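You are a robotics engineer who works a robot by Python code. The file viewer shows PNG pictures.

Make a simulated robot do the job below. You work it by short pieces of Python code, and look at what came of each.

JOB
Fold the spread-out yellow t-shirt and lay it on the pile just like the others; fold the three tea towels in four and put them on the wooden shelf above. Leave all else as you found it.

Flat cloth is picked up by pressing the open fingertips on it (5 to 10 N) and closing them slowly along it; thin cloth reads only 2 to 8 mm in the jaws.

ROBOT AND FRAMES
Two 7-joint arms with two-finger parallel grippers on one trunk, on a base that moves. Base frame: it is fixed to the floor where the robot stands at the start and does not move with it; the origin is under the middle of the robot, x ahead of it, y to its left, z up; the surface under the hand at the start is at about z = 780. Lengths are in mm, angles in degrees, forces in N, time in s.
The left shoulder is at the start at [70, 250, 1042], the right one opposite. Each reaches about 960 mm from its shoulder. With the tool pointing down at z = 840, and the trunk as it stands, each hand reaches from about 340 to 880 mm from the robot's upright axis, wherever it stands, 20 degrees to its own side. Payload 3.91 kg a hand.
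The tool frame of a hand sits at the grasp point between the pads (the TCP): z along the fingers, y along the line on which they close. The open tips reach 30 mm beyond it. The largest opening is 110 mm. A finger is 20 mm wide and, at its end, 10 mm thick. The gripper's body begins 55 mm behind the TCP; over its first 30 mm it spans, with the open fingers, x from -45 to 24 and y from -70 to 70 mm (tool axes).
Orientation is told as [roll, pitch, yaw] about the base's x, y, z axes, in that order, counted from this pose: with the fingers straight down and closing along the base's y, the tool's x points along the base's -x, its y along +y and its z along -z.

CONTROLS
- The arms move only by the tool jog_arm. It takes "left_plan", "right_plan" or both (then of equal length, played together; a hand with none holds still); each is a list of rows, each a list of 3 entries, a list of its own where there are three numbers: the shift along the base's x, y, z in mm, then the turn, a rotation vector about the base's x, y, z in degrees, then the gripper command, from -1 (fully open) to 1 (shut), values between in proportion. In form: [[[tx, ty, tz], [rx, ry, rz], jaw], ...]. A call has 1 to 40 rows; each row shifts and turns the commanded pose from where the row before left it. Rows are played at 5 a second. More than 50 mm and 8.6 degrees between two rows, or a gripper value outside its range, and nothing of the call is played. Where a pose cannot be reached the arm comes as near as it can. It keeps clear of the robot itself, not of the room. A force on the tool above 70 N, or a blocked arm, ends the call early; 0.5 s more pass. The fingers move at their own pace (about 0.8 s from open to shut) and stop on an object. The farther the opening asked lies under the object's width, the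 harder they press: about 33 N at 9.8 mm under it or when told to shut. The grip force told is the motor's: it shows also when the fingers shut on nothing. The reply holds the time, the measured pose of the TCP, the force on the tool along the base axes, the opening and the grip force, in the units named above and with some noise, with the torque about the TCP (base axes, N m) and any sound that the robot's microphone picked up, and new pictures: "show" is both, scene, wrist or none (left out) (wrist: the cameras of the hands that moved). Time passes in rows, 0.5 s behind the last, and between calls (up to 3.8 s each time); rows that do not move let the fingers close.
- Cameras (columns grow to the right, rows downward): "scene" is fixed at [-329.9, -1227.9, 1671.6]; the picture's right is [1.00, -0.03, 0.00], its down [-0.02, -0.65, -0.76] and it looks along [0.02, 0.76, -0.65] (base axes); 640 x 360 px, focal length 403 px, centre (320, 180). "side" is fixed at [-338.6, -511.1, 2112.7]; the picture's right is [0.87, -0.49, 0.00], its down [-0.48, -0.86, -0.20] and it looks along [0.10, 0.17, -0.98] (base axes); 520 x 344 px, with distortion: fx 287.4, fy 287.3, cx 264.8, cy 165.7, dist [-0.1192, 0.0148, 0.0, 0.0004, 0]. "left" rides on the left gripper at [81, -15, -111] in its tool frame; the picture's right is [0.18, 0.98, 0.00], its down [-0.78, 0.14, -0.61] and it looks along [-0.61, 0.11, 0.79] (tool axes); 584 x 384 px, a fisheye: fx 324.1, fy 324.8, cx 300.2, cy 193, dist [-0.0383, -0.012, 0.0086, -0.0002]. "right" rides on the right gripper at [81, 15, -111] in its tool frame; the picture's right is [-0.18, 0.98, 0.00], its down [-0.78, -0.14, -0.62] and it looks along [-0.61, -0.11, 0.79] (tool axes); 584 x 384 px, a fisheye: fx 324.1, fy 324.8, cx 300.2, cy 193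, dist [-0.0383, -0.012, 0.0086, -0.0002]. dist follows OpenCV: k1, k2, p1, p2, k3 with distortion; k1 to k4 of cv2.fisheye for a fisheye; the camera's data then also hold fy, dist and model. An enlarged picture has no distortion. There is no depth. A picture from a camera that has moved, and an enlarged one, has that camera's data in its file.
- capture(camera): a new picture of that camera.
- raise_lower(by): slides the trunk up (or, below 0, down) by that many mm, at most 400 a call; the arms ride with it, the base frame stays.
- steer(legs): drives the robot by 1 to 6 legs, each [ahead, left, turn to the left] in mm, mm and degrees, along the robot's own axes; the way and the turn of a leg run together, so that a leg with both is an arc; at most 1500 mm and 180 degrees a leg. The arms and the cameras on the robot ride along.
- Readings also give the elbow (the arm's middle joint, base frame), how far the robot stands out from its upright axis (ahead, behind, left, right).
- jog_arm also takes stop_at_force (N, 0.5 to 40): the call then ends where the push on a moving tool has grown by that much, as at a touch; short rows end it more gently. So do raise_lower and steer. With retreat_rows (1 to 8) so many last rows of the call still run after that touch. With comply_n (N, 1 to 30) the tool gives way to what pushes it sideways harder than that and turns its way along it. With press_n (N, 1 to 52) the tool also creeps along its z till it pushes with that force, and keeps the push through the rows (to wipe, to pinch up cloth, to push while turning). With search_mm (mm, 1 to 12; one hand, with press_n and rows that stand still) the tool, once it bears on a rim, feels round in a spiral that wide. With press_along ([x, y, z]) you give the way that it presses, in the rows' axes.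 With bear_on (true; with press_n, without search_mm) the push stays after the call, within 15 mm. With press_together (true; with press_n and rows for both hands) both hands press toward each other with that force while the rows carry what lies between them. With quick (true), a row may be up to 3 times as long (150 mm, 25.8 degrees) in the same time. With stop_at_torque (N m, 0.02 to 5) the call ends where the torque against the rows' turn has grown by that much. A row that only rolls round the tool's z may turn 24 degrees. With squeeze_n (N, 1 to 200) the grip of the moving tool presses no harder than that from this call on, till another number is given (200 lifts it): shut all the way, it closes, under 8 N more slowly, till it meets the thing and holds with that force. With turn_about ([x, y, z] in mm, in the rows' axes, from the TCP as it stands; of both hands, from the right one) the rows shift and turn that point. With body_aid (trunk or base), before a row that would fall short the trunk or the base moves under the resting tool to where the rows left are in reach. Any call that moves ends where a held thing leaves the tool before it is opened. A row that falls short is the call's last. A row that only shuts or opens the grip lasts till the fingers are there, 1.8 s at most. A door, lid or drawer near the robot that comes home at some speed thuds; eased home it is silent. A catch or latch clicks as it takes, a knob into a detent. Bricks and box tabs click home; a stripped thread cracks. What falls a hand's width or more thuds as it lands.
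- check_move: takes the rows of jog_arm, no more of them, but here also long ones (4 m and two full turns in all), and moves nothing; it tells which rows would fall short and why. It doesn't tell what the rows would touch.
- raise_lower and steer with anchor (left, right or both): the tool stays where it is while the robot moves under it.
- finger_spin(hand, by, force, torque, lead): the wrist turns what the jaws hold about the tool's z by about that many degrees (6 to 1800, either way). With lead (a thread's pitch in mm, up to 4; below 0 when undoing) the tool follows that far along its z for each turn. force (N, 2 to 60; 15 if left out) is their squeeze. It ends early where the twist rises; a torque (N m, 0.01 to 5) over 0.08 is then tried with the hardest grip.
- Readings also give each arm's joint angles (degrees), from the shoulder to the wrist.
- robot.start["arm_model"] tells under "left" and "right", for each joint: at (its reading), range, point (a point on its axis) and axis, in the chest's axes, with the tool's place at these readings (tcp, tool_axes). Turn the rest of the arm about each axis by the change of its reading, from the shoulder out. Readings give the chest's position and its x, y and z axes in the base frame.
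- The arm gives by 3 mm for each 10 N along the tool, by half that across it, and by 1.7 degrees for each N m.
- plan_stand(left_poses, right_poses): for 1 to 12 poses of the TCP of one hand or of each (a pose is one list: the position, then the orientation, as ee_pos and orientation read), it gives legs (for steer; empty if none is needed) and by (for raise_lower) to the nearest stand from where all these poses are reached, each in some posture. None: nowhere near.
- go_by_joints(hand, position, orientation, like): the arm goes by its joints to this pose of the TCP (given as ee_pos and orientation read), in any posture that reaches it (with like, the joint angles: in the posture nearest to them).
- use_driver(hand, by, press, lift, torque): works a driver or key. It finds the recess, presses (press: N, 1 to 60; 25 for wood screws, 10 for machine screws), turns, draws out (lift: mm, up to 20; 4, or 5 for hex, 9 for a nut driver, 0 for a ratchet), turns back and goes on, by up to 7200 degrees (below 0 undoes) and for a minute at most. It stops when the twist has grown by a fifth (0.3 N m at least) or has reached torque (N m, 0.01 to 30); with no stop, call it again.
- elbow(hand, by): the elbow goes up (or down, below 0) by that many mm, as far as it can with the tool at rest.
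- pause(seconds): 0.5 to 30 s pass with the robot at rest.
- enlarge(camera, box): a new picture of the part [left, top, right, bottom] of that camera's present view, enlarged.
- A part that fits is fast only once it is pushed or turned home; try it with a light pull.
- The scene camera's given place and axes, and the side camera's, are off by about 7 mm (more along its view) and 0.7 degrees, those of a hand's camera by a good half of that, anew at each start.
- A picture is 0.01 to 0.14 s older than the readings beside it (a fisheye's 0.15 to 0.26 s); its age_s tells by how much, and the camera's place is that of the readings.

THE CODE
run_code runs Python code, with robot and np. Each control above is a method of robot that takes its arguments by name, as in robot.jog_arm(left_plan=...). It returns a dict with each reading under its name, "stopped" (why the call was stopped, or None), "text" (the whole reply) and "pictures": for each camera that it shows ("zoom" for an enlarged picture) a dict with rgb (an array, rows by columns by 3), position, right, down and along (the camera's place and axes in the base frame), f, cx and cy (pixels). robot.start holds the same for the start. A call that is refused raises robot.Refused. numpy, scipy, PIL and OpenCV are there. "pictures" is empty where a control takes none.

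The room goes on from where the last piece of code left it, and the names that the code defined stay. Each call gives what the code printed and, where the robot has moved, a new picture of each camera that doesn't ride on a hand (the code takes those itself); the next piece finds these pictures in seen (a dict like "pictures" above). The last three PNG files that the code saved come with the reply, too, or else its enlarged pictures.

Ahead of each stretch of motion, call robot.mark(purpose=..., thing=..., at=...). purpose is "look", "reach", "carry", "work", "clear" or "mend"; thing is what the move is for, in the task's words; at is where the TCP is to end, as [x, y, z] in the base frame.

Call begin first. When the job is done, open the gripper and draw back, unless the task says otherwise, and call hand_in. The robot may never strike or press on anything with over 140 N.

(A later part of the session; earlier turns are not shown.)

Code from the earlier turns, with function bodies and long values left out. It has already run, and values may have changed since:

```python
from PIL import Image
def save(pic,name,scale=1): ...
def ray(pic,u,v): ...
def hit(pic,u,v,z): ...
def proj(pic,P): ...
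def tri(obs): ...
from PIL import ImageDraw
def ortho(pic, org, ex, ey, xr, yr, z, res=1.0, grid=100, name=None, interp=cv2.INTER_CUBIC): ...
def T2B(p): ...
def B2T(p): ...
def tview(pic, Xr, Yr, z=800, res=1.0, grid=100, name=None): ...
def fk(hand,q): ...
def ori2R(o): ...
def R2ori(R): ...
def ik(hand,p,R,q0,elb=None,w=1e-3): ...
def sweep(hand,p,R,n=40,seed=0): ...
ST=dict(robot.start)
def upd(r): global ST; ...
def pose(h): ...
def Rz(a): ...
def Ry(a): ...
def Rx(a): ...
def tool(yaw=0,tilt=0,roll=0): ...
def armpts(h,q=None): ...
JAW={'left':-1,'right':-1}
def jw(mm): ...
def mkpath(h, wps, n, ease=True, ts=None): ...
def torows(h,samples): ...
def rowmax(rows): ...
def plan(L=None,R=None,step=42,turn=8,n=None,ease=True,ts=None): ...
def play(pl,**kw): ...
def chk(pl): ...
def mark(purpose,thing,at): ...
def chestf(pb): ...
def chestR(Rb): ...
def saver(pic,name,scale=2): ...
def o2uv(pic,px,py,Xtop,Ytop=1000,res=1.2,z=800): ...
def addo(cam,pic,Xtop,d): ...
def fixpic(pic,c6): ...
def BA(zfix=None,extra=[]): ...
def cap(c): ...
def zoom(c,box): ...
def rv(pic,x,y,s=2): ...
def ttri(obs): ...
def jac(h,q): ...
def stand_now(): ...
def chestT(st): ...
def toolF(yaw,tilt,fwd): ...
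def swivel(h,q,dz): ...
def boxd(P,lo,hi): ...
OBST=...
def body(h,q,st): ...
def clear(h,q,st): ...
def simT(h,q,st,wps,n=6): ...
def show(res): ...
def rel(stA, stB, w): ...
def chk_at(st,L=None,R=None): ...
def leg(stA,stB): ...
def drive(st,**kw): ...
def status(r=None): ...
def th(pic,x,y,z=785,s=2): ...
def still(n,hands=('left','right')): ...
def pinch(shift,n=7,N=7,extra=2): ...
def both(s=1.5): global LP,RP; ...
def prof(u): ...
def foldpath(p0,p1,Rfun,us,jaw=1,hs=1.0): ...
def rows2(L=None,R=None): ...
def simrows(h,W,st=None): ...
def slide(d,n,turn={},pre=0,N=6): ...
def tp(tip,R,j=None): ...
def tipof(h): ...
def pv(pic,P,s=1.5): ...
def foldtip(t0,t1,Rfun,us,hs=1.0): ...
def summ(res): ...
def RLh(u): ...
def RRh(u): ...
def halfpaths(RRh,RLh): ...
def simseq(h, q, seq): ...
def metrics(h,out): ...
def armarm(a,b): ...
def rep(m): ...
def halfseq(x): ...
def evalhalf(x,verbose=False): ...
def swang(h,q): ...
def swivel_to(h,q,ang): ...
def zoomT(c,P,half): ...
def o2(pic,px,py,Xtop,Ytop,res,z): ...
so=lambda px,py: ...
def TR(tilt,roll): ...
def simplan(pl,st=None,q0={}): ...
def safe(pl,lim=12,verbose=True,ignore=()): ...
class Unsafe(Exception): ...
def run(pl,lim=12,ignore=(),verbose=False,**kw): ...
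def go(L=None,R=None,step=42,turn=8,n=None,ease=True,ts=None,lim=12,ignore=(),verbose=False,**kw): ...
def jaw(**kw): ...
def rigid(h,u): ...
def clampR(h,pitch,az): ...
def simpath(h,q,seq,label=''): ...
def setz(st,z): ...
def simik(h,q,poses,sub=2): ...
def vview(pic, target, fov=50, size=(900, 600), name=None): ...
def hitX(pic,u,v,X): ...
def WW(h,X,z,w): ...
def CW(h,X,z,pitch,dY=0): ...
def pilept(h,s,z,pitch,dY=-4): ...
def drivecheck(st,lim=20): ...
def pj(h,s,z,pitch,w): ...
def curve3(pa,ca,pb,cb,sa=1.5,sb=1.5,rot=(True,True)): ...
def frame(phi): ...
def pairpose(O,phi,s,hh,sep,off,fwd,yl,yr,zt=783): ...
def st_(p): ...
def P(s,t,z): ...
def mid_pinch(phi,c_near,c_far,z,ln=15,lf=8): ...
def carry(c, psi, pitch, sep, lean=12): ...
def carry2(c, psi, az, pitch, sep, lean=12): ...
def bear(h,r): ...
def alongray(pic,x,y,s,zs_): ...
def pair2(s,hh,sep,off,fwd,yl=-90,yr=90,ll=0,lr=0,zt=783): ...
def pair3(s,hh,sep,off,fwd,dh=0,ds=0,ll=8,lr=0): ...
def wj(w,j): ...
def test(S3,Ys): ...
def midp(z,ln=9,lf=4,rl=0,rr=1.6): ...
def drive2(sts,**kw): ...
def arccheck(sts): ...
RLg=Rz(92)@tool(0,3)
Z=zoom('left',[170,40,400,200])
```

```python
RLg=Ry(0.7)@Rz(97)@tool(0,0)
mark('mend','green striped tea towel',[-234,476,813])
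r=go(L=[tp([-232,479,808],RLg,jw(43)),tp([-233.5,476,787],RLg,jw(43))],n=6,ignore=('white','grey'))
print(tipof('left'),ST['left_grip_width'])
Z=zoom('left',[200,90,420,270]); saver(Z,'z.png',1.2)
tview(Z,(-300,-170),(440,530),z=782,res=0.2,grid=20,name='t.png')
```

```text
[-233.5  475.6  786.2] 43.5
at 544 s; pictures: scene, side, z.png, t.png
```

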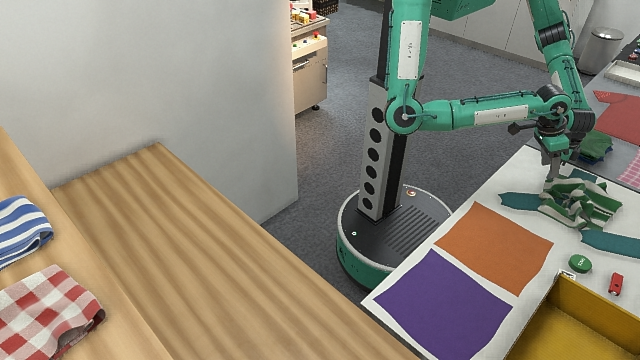

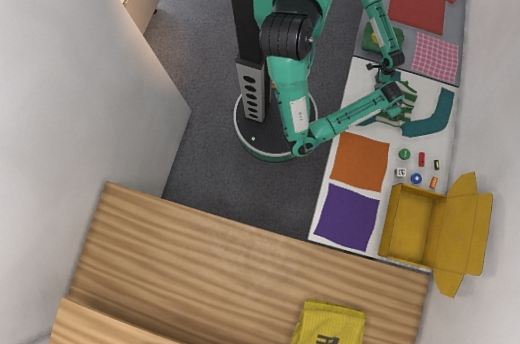

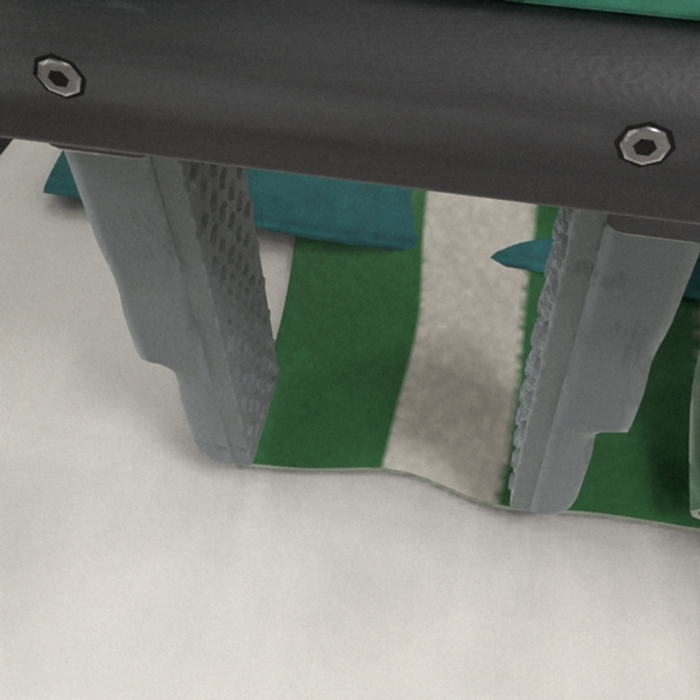

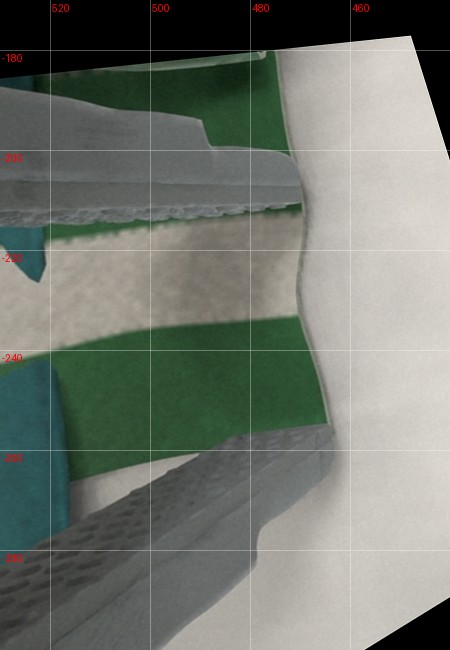

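```python
rows=[[T2B([2,-4.5,-0.5]).tolist(),[0,0,0],JAW['left']]]
r=play({'left_plan':rows})
r=play(still(4,('left',)),press_n=7.5,press_along=[0,0,-1])
print(tipof('left'),bear('left',r),ST['left_grip_width'])
Z=zoom('left',[200,90,420,270]); saver(Z,'z.png',1.2)
js=np.linspace(JAW['left'],jw(22),5)[1:]
r=play({'left_plan':[[[0,0,0],[0,0,0],float(j)] for j in js]},press_n=7.5,press_along=[0,0,-1])
print(tipof('left'),bear('left',r),ST['left_grip_width'])
Z=zoom('left',[200,90,420,270]); saver(Z,'z2.png',1.2)
```

```text
[-231.1  471.6  782.8] (-11.6, -2.2, array([-1. , -0.8,  8.6])) 43.3
[-230.5  471.8  782.8] (3.0, 2.3, array([1.3, 0.4, 6.8])) 21.8
at 552 s; pictures: scene, side, z.png, z2.png
```

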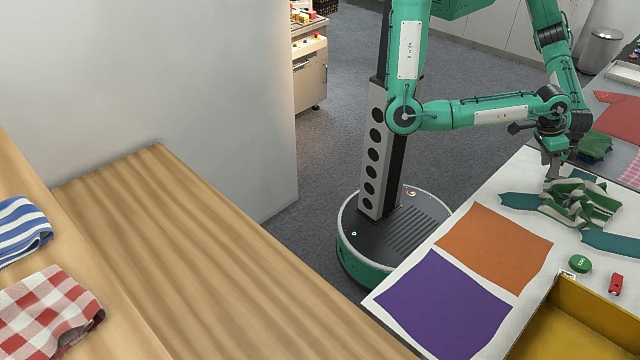

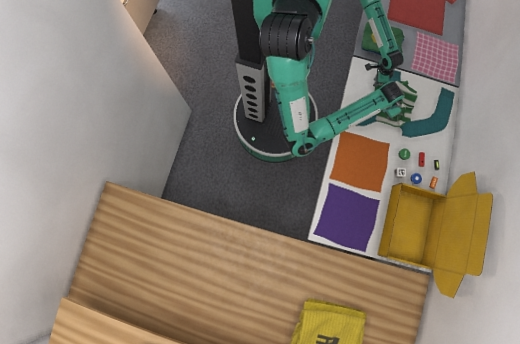

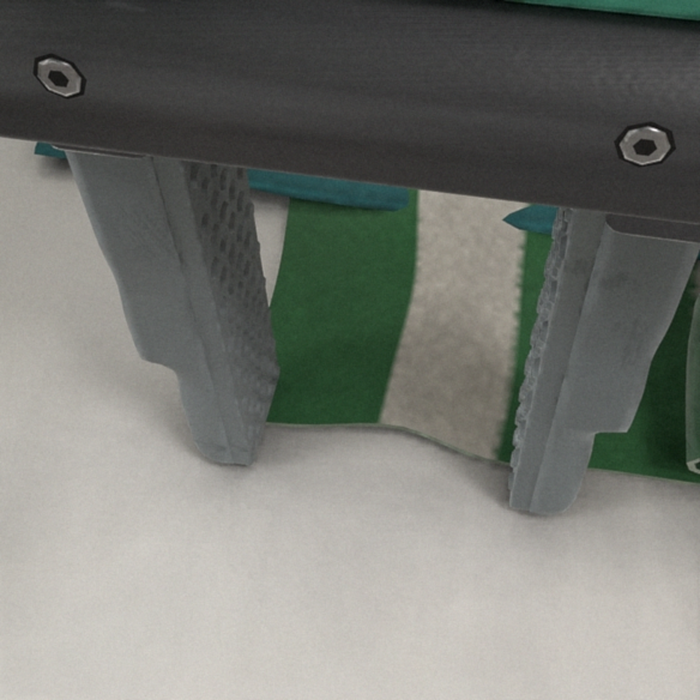

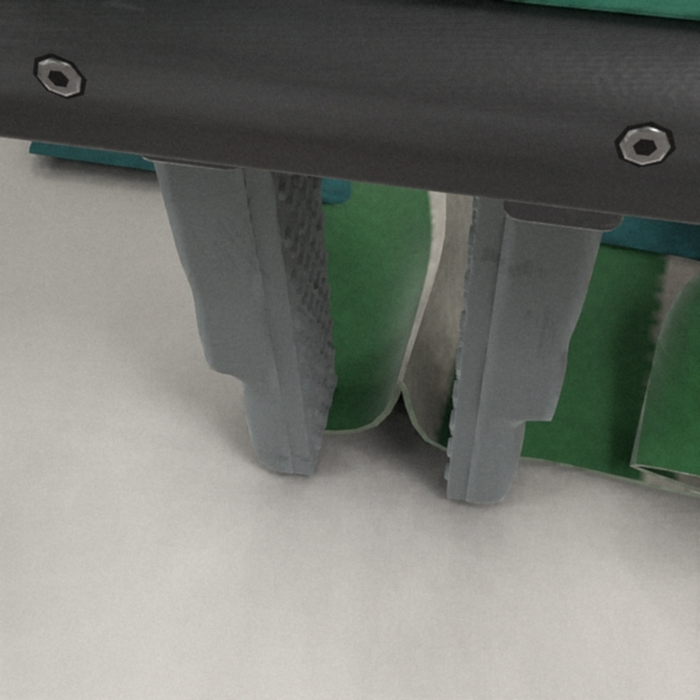

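```python
r=pinch({'left':[0,0,0]},n=5,N=7.5,extra=2)
print(tipof('left'),ST['left_grip_width'],ST['left_grasp_force'])
Z=zoom('left',[200,90,420,270]); saver(Z,'z.png',1.2)
```

```text
[-230.4  471.9  783. ] 2.2 32.5
at 559 s; pictures: scene, side, z.png
```

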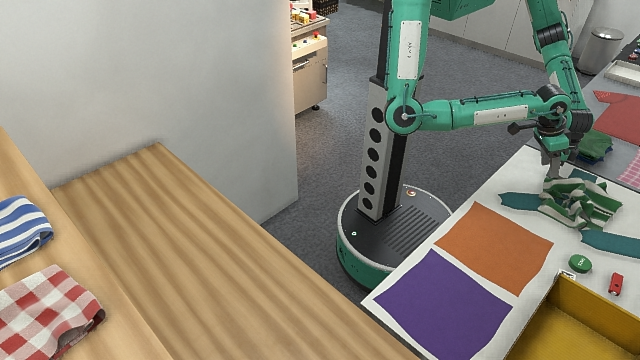

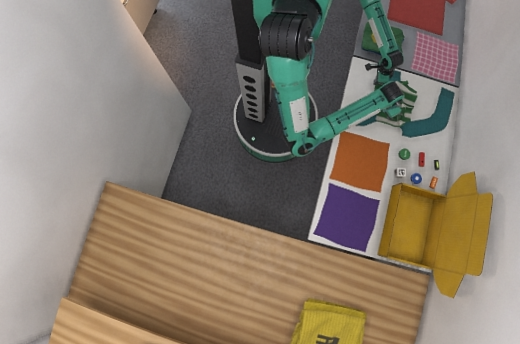

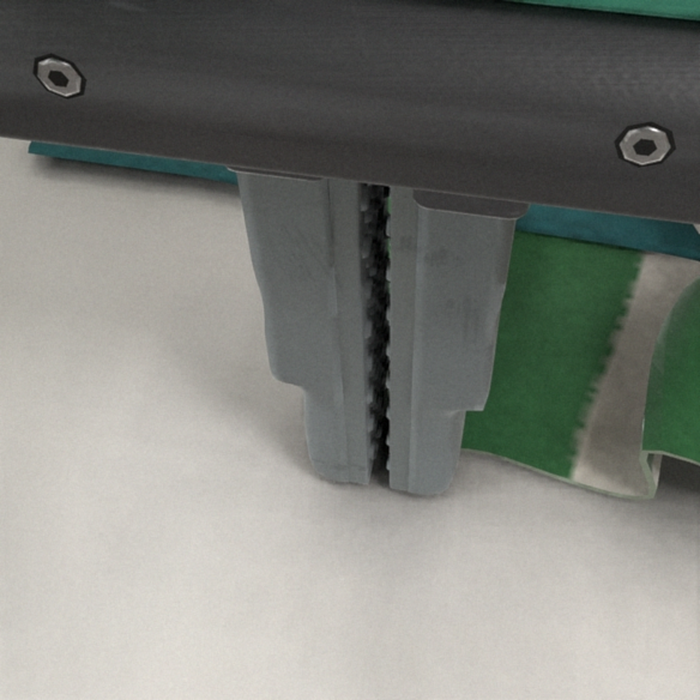

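```python
mark('carry','green striped tea towel',[-210,495,965])
r=go(L=[tp([-226,476,830],RLg),tp([-208,496,935],Rz(95)@tool(0,8))],step=32,ignore=('white','grey'),verbose=True)
print(tipof('left'),ST['left_grip_width'],ST['left_grasp_force'],B2T(ST['left_force']))
both()
```

```text
left {'err': np.float64(0.1), 'cl': {'grey': 42}, 'jm': [90, 47, 87, 44, 130, 27, 108]} qend [28, 28, -59, 100, 31, -88, 64]
[-209.5  495.4  932.5] 2.2 32.4 [ 0.4  0.4 -0.9]
at 562 s; pictures: scene, side, l.png, r.png
```

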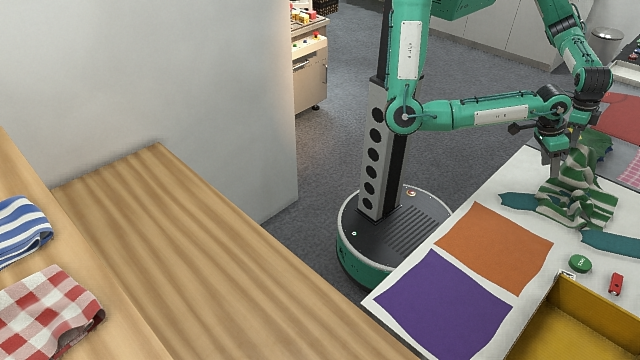

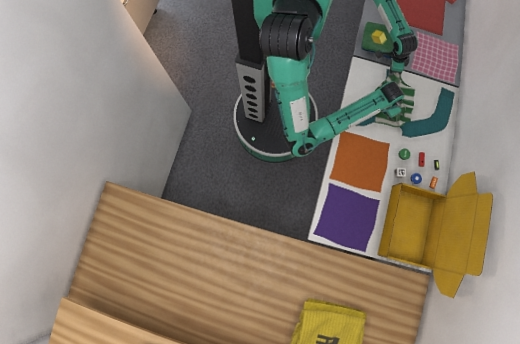

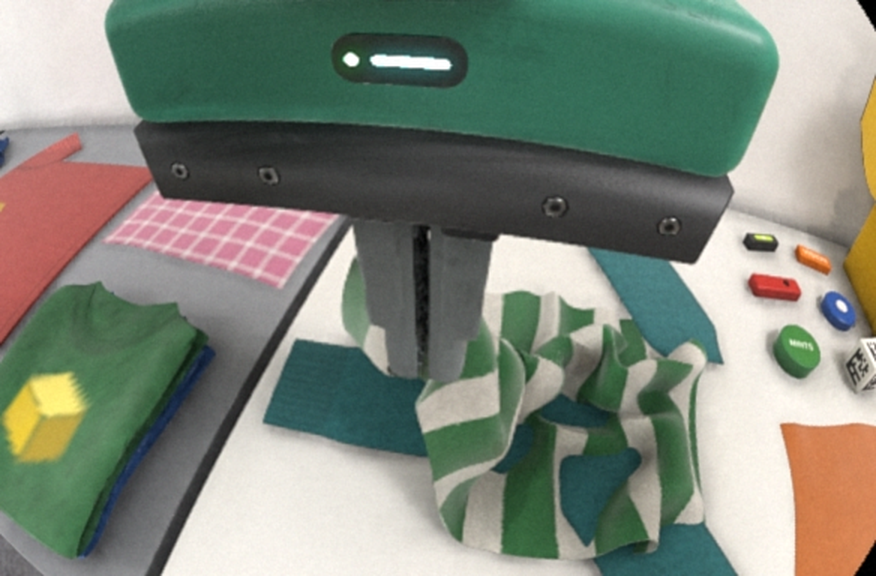

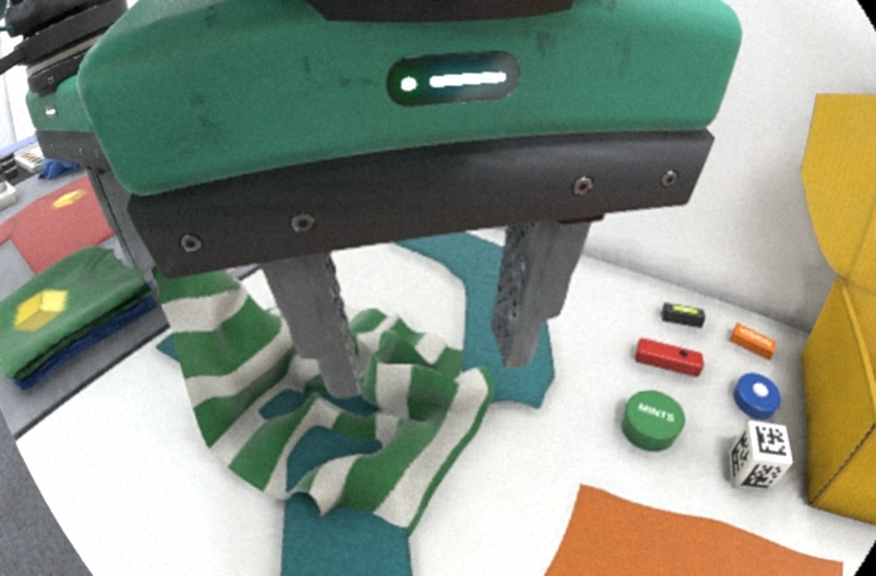

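```python
st=stand_now()
def RW(a,l,z,st=None):
    st=st or stand_now(); v=Rz(st[2])@[a,l,0]; return np.array([st[0]+v[0],st[1]+v[1],z])
H=st[2]
for (a,l,z,pt) in [(620,40,1310,54),(646,0,1310,56),(600,60,1310,54),(640,40,1300,50)]:
    Lw=[tp(RW(560,70,1080),Rz(H+4)@tool(0,26)),tp(RW(a,l,z),Rz(H)@tool(0,pt))]
    Rw=[tp(RW(500,-190,965),Rz(H)@tool(40,50),jw(36))]
    pl=plan(L=Lw,R=Rw); print((a,l,z,pt),len(pl['left_plan']),safe(pl,12,True))
```

```text
left {'err': np.float64(0.1), 'cl': {}, 'jm': [95, 42, 87, 25, 134, 12, 106]} qend [56, 19, -59, 119, 12, -103, 63]
right {'err': np.float64(0.0), 'cl': {}, 'jm': [62, 44, 104, 33, 126, 32, 164]} qend [-4, 40, -29, 111, 38, -35, -8]
arm-arm 98
(620, 40, 1310, 54) 12 True
left {'err': np.float64(0.1), 'cl': {}, 'jm': [94, 37, 86, 31, 134, 14, 106]} qend [58, 14, -61, 112, 8, -100, 64]
right {'err': np.float64(0.3), 'cl': {}, 'jm': [62, 44, 104, 33, 126, 32, 163]} qend [-4, 40, -29, 111, 38, -35, -9]
arm-arm 98
(646, 0, 1310, 56) 13 True
left {'err': np.float64(0.1), 'cl': {}, 'jm': [95, 45, 87, 20, 134, 10, 106]} qend [55, 22, -58, 124, 12, -105, 64]
right {'err': np.float64(0.0), 'cl': {}, 'jm': [62, 44, 104, 33, 126, 32, 164]} qend [-4, 40, -29, 111, 38, -35, -8]
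arm-arm 97
(600, 60, 1310, 54) 12 True
left {'err': np.float64(0.1), 'cl': {}, 'jm': [95, 41, 87, 29, 134, 13, 106]} qend [57, 18, -58, 115, 16, -102, 61]
right {'err': np.float64(0.0), 'cl': {}, 'jm': [62, 44, 104, 33, 126, 32, 164]} qend [-4, 40, -29, 111, 38, -35, -8]
arm-arm 97
(640, 40, 1300, 50) 12 True
at 562 s; pictures: scene, side
```

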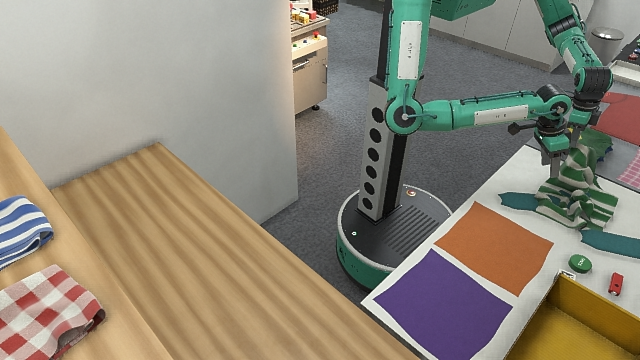

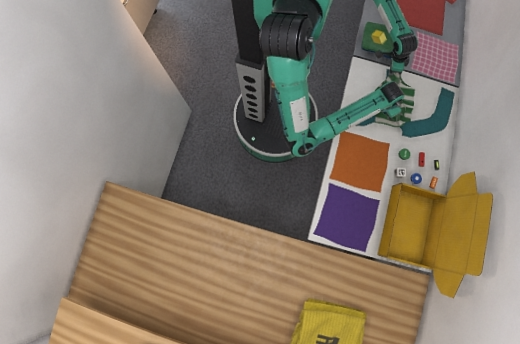

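```python
Lw=[tp(RW(560,65,1080),Rz(H+4)@tool(0,30)),tp(RW(646,10,1315),Rz(H)@tool(0,56))]
Rw=[tp(RW(500,-190,965),Rz(H)@tool(40,52),jw(34))]
mark('carry','green striped tea towel',Lw[-1][0])
r=go(L=Lw,R=Rw,step=36,verbose=True)
status(r); both()
```

```text
left {'err': np.float64(0.0), 'cl': {}, 'jm': [94, 38, 85, 30, 134, 14, 104]} qend [58, 15, -60, 113, 9, -100, 63]
right {'err': np.float64(0.3), 'cl': {}, 'jm': [61, 44, 104, 33, 125, 32, 163]} qend [-5, 40, -29, 110, 39, -32, -9]
arm-arm 97
stopped: None
t 565.4 stand [-110.2, -9.9, 87.2, 1471.3]
left p [ -89.9  611.3 1331. ] z [0.04, 0.83, -0.56] y [-1.0, 0.05, 0.0] w 2.2 gf 33.6 F [ 0.9 -0.6 -1.8] elb [-424, 410, 1268] q [57, 15, -60, 113, 8, -101, 62]
right p [117.4 461.3 982.4] z [-0.48, 0.63, -0.61] y [-0.8, -0.6, 0.0] w 34.6 gf 0.0 F [-0.6  0.4 -0.8] elb [393, 25, 1159] q [-5, 40, -30, 110, 39, -32, -9]
at 567 s; pictures: scene, side, l.png, r.png
```

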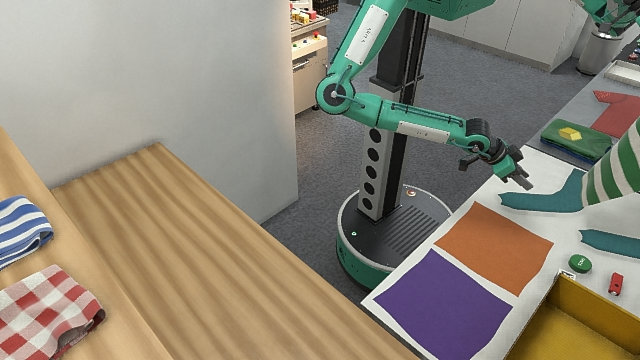

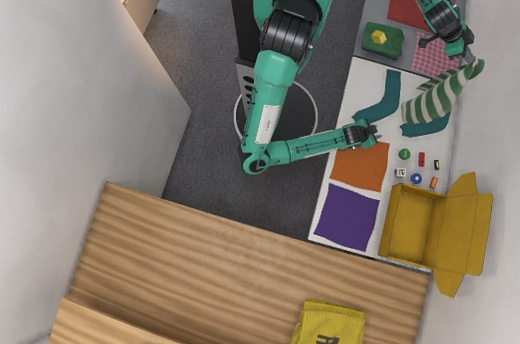

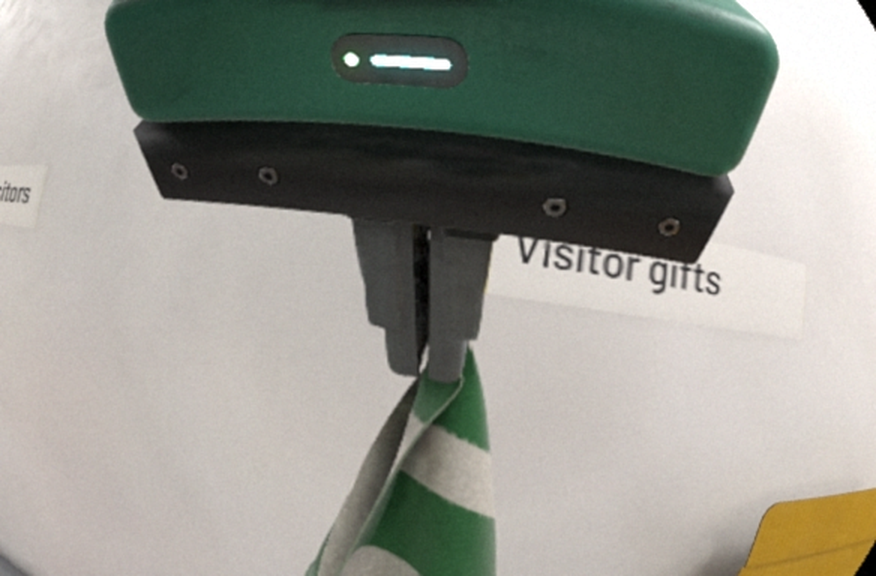

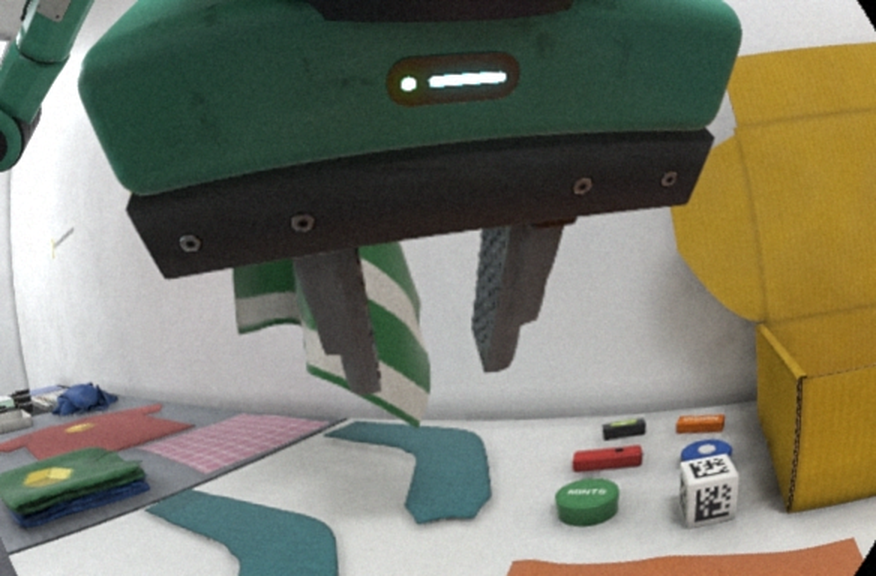

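```python
def hangpath(sts,a=646,l=10):
    cur=np.array(stand_now()); out=[]
    for s in sts:
        lg=leg(cur,s); p=cur.copy(); n=14
        for i in range(n):
            p[2]+=lg[2]/n/2; dd=Rz(p[2])@[lg[0]/n,lg[1]/n,0]; p[:2]+=dd[:2]; p[2]+=lg[2]/n/2
            out.append(RW(a,l,860,p))
        cur=np.array(s,float)
    out=np.array(out); return {k:int(boxd(out,*OBST[k]).min()) for k in('box','pile','lid','shelf')}
cz=stand_now()[3]
for sts in ([(130,50,25,cz),(170,124,0,cz)],[(0,-10,45,cz),(170,124,0,cz)],[(170,124,0,cz)],[(10,10,38,cz),(170,124,0,cz)]):
    print(sts); arccheck(sts); print(hangpath(sts))
SP=cap('side'); Z=zoom('side',[380,40,500,150]); save(Z,'z.png',1)
Z2=zoom('right',[270,80,450,240]); saver(Z2,'z2.png',1)
```

```text
[(130, 50, 25, 1471.3), (170, 124, 0, 1471.3)]
{'maxY': 124}
Traceback (most recent call last):
  File "code217", line 12, in <module>
    print(sts); arccheck(sts); print(hangpath(sts))
                                     ~~~~~~~~^^^^^
  File "code217", line 7, in hangpath
    out.append(RW(a,l,860,p))
               ~~^^^^^^^^^^^
  File "code215", line 4, in RW
    st=st or stand_now(); v=Rz(st[2])@[a,l,0]; return np.array([st[0]+v[0],st[1]+v[1],z])
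       ^^^^^^^^^^^^^^^^^
ValueError: The truth value of an array with more than one element is ambiguous. Use a.any() or a.all()
at 567 s; pictures: none, as the robot has not moved
```

```python
def RW(a,l,z,st=None):
    st=stand_now() if st is None else st; v=Rz(st[2])@[a,l,0]; return np.array([st[0]+v[0],st[1]+v[1],z])
for sts in ([(130,50,25,cz),(170,124,0,cz)],[(0,-10,45,cz),(170,124,0,cz)],[(170,124,0,cz)],[(10,10,38,cz),(170,124,0,cz)],[(60,30,30,cz),(170,124,0,cz)]):
    print(sts); arccheck(sts); print(hangpath(sts))
SP=cap('side'); Z=zoom('side',[380,40,500,150]); save(Z,'z.png',1)
Z2=zoom('right',[270,80,450,240]); saver(Z2,'z2.png',1)
```

```text
[(130, 50, 25, 1471.3), (170, 124, 0, 1471.3)]
{'maxY': 124}
{'box': 33, 'pile': 158, 'lid': 190, 'shelf': 353}
[(0, -10, 45, 1471.3), (170, 124, 0, 1471.3)]
{'maxY': 124}
{'box': 88, 'pile': 185, 'lid': 225, 'shelf': 353}
[(170, 124, 0, 1471.3)]
{'maxY': 135}
{'box': 19, 'pile': 157, 'lid': 177, 'shelf': 352}
[(10, 10, 38, 1471.3), (170, 124, 0, 1471.3)]
{'maxY': 124}
{'box': 77, 'pile': 188, 'lid': 217, 'shelf': 353}
[(60, 30, 30, 1471.3), (170, 124, 0, 1471.3)]
{'maxY': 124}
{'box': 59, 'pile': 186, 'lid': 207, 'shelf': 353}
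at 573 s; pictures: z.png, z2.png
```

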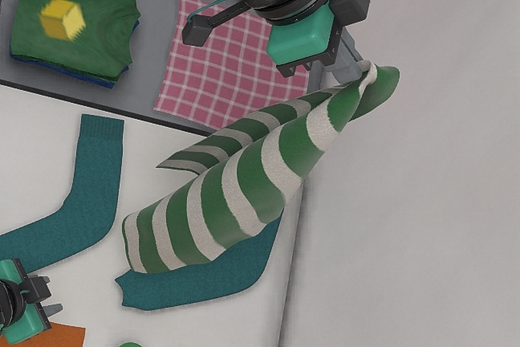

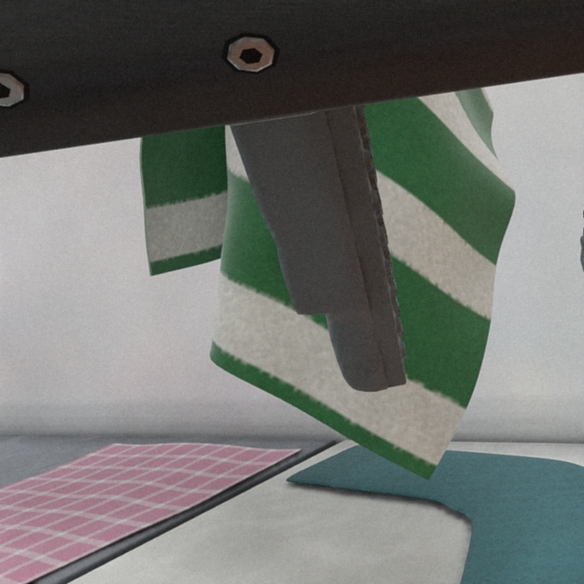

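```python
sts=[(0,-20,42,cz),(170,124,0,cz)]
print(arccheck(sts),hangpath(sts))
mark('carry','green striped tea towel',RW(621,10,1331,sts[-1]))
r=drive2(sts); status(r); both()
```

```text
{'maxY': 124}
175.02920321764915 {'box': 94, 'pile': 192, 'lid': 228, 'shelf': 353}
stopped: None
t 576.9 stand [173.0, 121.7, -0.1, 1471.3]
left p [ 795.8  135.7 1329.9] z [0.83, 0.01, -0.56] y [-0.01, 1.0, 0.0] w 2.2 gf 33.1 F [-0.1 -0.9 -1.7] elb [577, 459, 1268] q [57, 15, -60, 113, 8, -101, 62]
right p [657.5 -79.4 982.5] z [0.6, 0.51, -0.61] y [-0.64, 0.76, 0.01] w 34.6 gf 0.0 F [ 0.6  0.6 -0.8] elb [233, -378, 1160] q [-5, 40, -30, 110, 39, -32, -9]
at 578 s; pictures: scene, side, l.png, r.png
```

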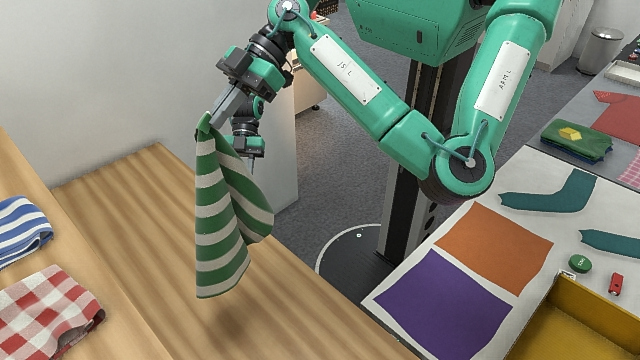

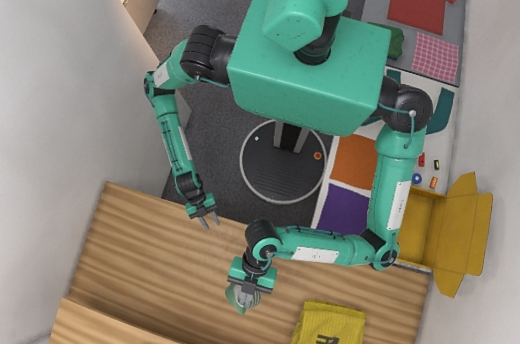

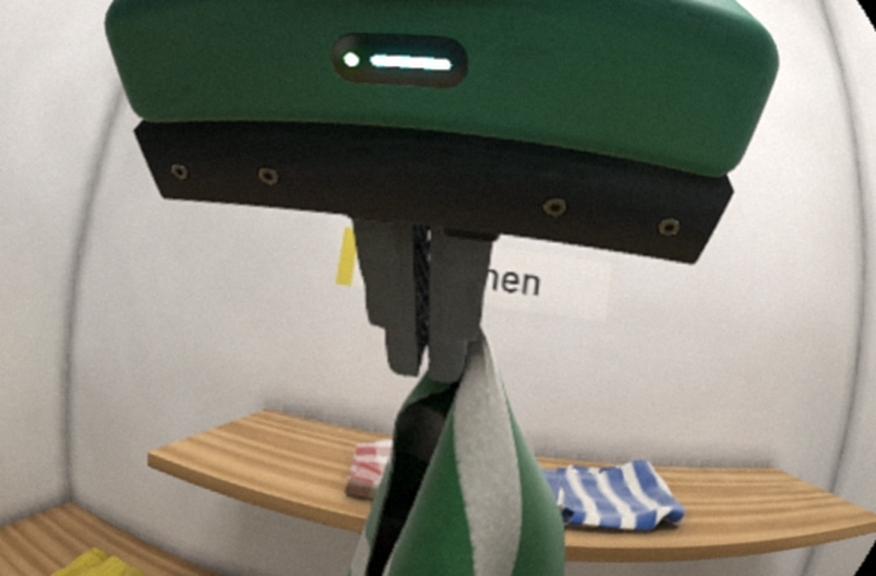

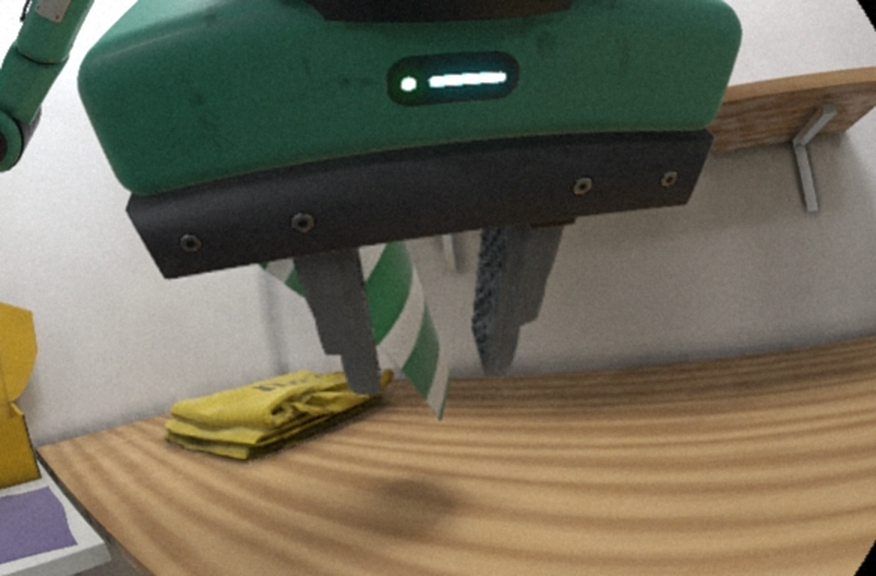

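```python
ZS=zoom('scene',[140,100,340,310]); save(ZS,'s.png',1.4)
ZD=zoom('side',[205,250,295,330]); save(ZD,'d.png',1.3)
ZR=zoom('right',[250,80,450,240]); saver(ZR,'z2.png',1.3)
print(ZS['rgb'].shape,ZD['rgb'].shape,ZR['rgb'].shape,ST['time_s'])
```

```text
(360, 640, 3) (347, 520, 3) (584, 584, 3) 576.9
at 583 s; pictures: s.png, d.png, z2.png
```

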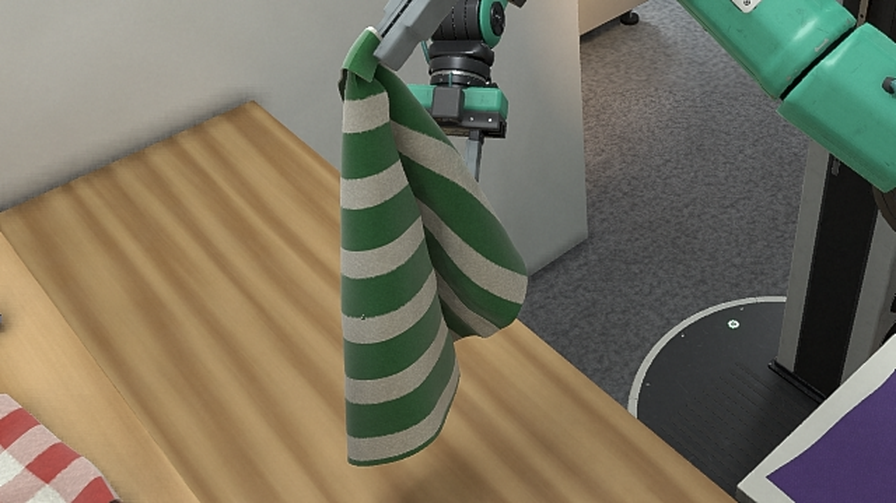

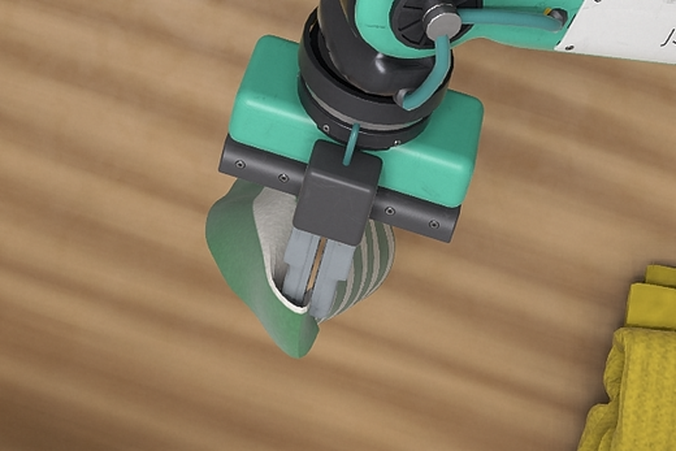

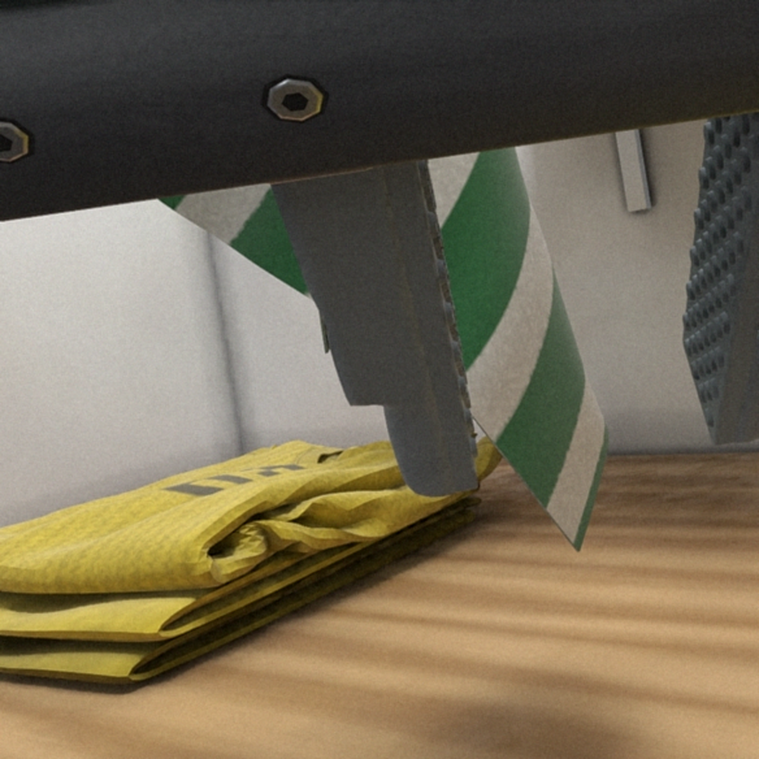

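```python
print('scene',B2T(ZS['position']),'side',B2T(ZD['position']),'right',B2T(ZR['position']))
def sp(x,y): return (ZS,x/1.4,y/1.4)
def dp(x,y): return (ZD,x/1.3,y/1.3)
for nm,q in [('a',(460,378)),('b',(455,345)),('c',(430,440)),('d',(348,462)),('e',(485,337)),('f',(527,280))]:
    for nm2,rq in [('peek',(327,352)),('D',(580,550)),('left',(160,200)),('e2',(608,440))]:
        p,er=ttri([sp(*q),rv(ZR,*rq,1.3)])
        if np.max(er)<12: print(nm,nm2,np.round(p),er)
# draw the right camera's rays into the scene view
im=Image.fromarray(np.asarray(ZS['rgb']).astype(np.uint8)).resize((1280,720),Image.LANCZOS); dr=ImageDraw.Draw(im)
for col,rq in [('red',(327,352)),('blue',(580,550)),('magenta',(160,200)),('orange',(608,440))]:
    o,dd=ray(*rv(ZR,*rq,1.3)); ts=np.arange(250,520,25); Pp=o+ts[:,None]*dd; uv=proj(ZS,Pp)*2
    dr.line([tuple(u) for u in uv],fill=col)
    for u,pp in list(zip(uv,Pp))[::2]: dr.ellipse([u[0]-2,u[1]-2,u[0]+2,u[1]+2],fill=col); dr.text((u[0]+3,u[1]),str(np.round(B2T(pp)).astype(int).tolist()),fill=col)
im.crop((400,250,900,720)).resize((1000,940)).save('s.png')
```

```text
scene [1094.5  655.5 1672.3] side [ 599.4  129.6 2110.3] right [ 542.4 -159.1  988.8]
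a peek [815. 144. 964.] [0.9 0.9]
b peek [794. 115. 967.] [4.5 4.5]
c peek [867. 186. 962.] [11.3 11.3]
d e2 [924. 104. 905.] [0.6 0.6]
e peek [776. 115. 965.] [9.2 9.2]
e left [ 790.  176. 1028.] [10.5 10.5]
f left [ 733.  131. 1021.] [10.6 10.6]
at 583 s; pictures: s.png
```

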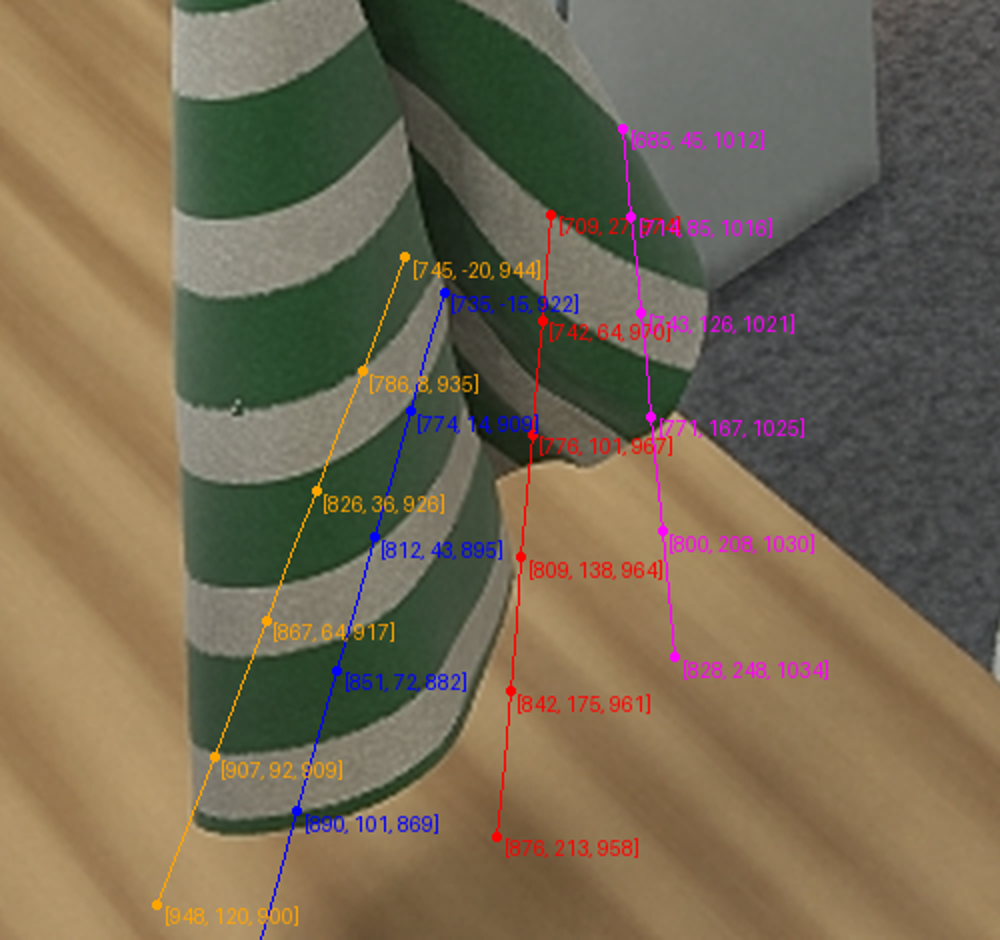

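```python
ZS2=zoom('scene',[215,170,295,260]); save(ZS2,'s.png',2)
ZS3=zoom('scene',[180,95,250,165]); save(ZS3,'s2.png',2)
LP=cap('left'); saver(LP,'l.png',1.5)
```

```text
at 583 s; pictures: s.png, s2.png, l.png
```

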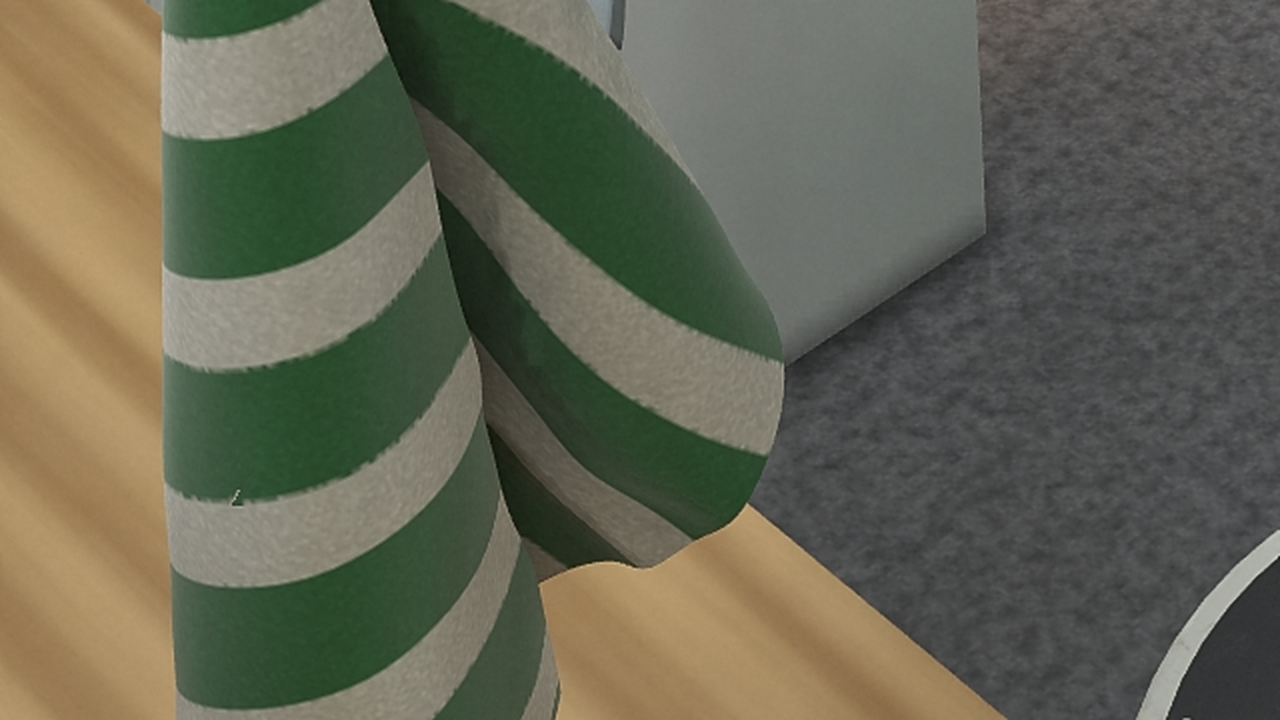

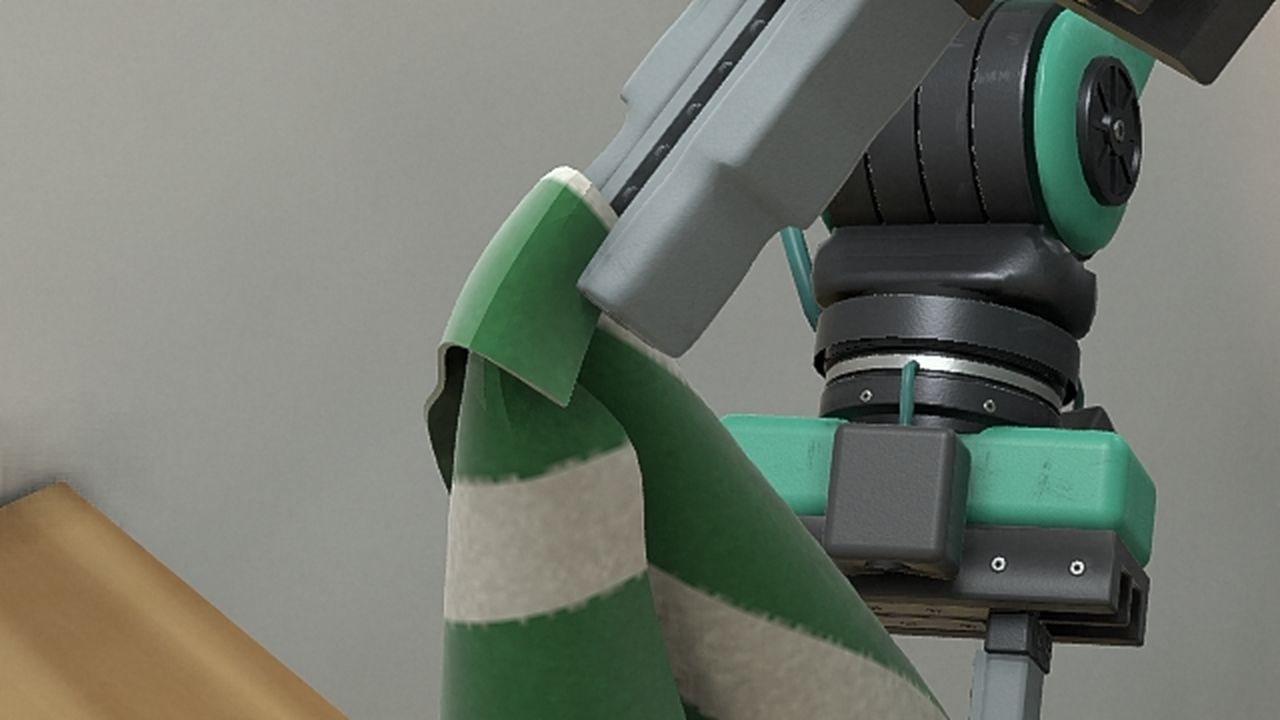

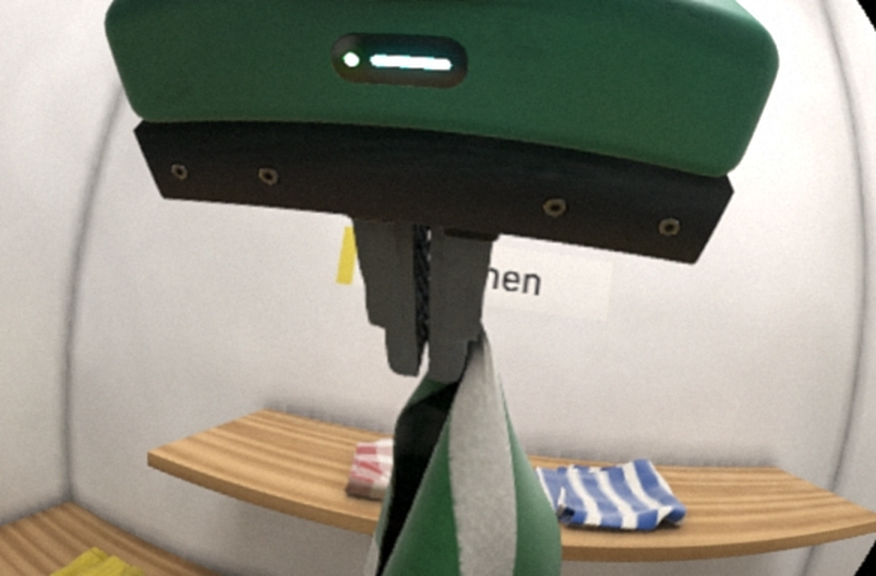

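```python
mark('reach','green striped tea towel',[735,70,1075])
r=go(R=[tp([672,-15,1085],tool(45,60),jw(34))],step=32,verbose=True)
status(r); RP=cap('right'); saver(RP,'r.png',1.5)
ZR=zoom('right',[230,40,450,240]); saver(ZR,'z2.png',1.3)
```

```text
right {'err': np.float64(0.1), 'cl': {}, 'jm': [61, 63, 118, 20, 124, 77, 163]} qend [-3, 41, -27, 124, 40, -38, -6]
stopped: None
t 584.3 stand [173.0, 121.7, -0.1, 1471.3]
left p [ 795.   136.  1330.4] z [0.83, 0.01, -0.56] y [-0.01, 1.0, 0.0] w 2.2 gf 33.1 F [-0.4 -1.  -2. ] elb [576, 460, 1267] q [57, 15, -60, 113, 8, -101, 62]
right p [ 653.1  -33.2 1100.5] z [0.61, 0.61, -0.5] y [-0.71, 0.71, 0.0] w 34.6 gf 0.0 F [ 0.1  0.9 -1.3] elb [250, -385, 1165] q [-2, 42, -28, 124, 40, -38, -5]
at 584 s; pictures: scene, side, r.png, z2.png
```

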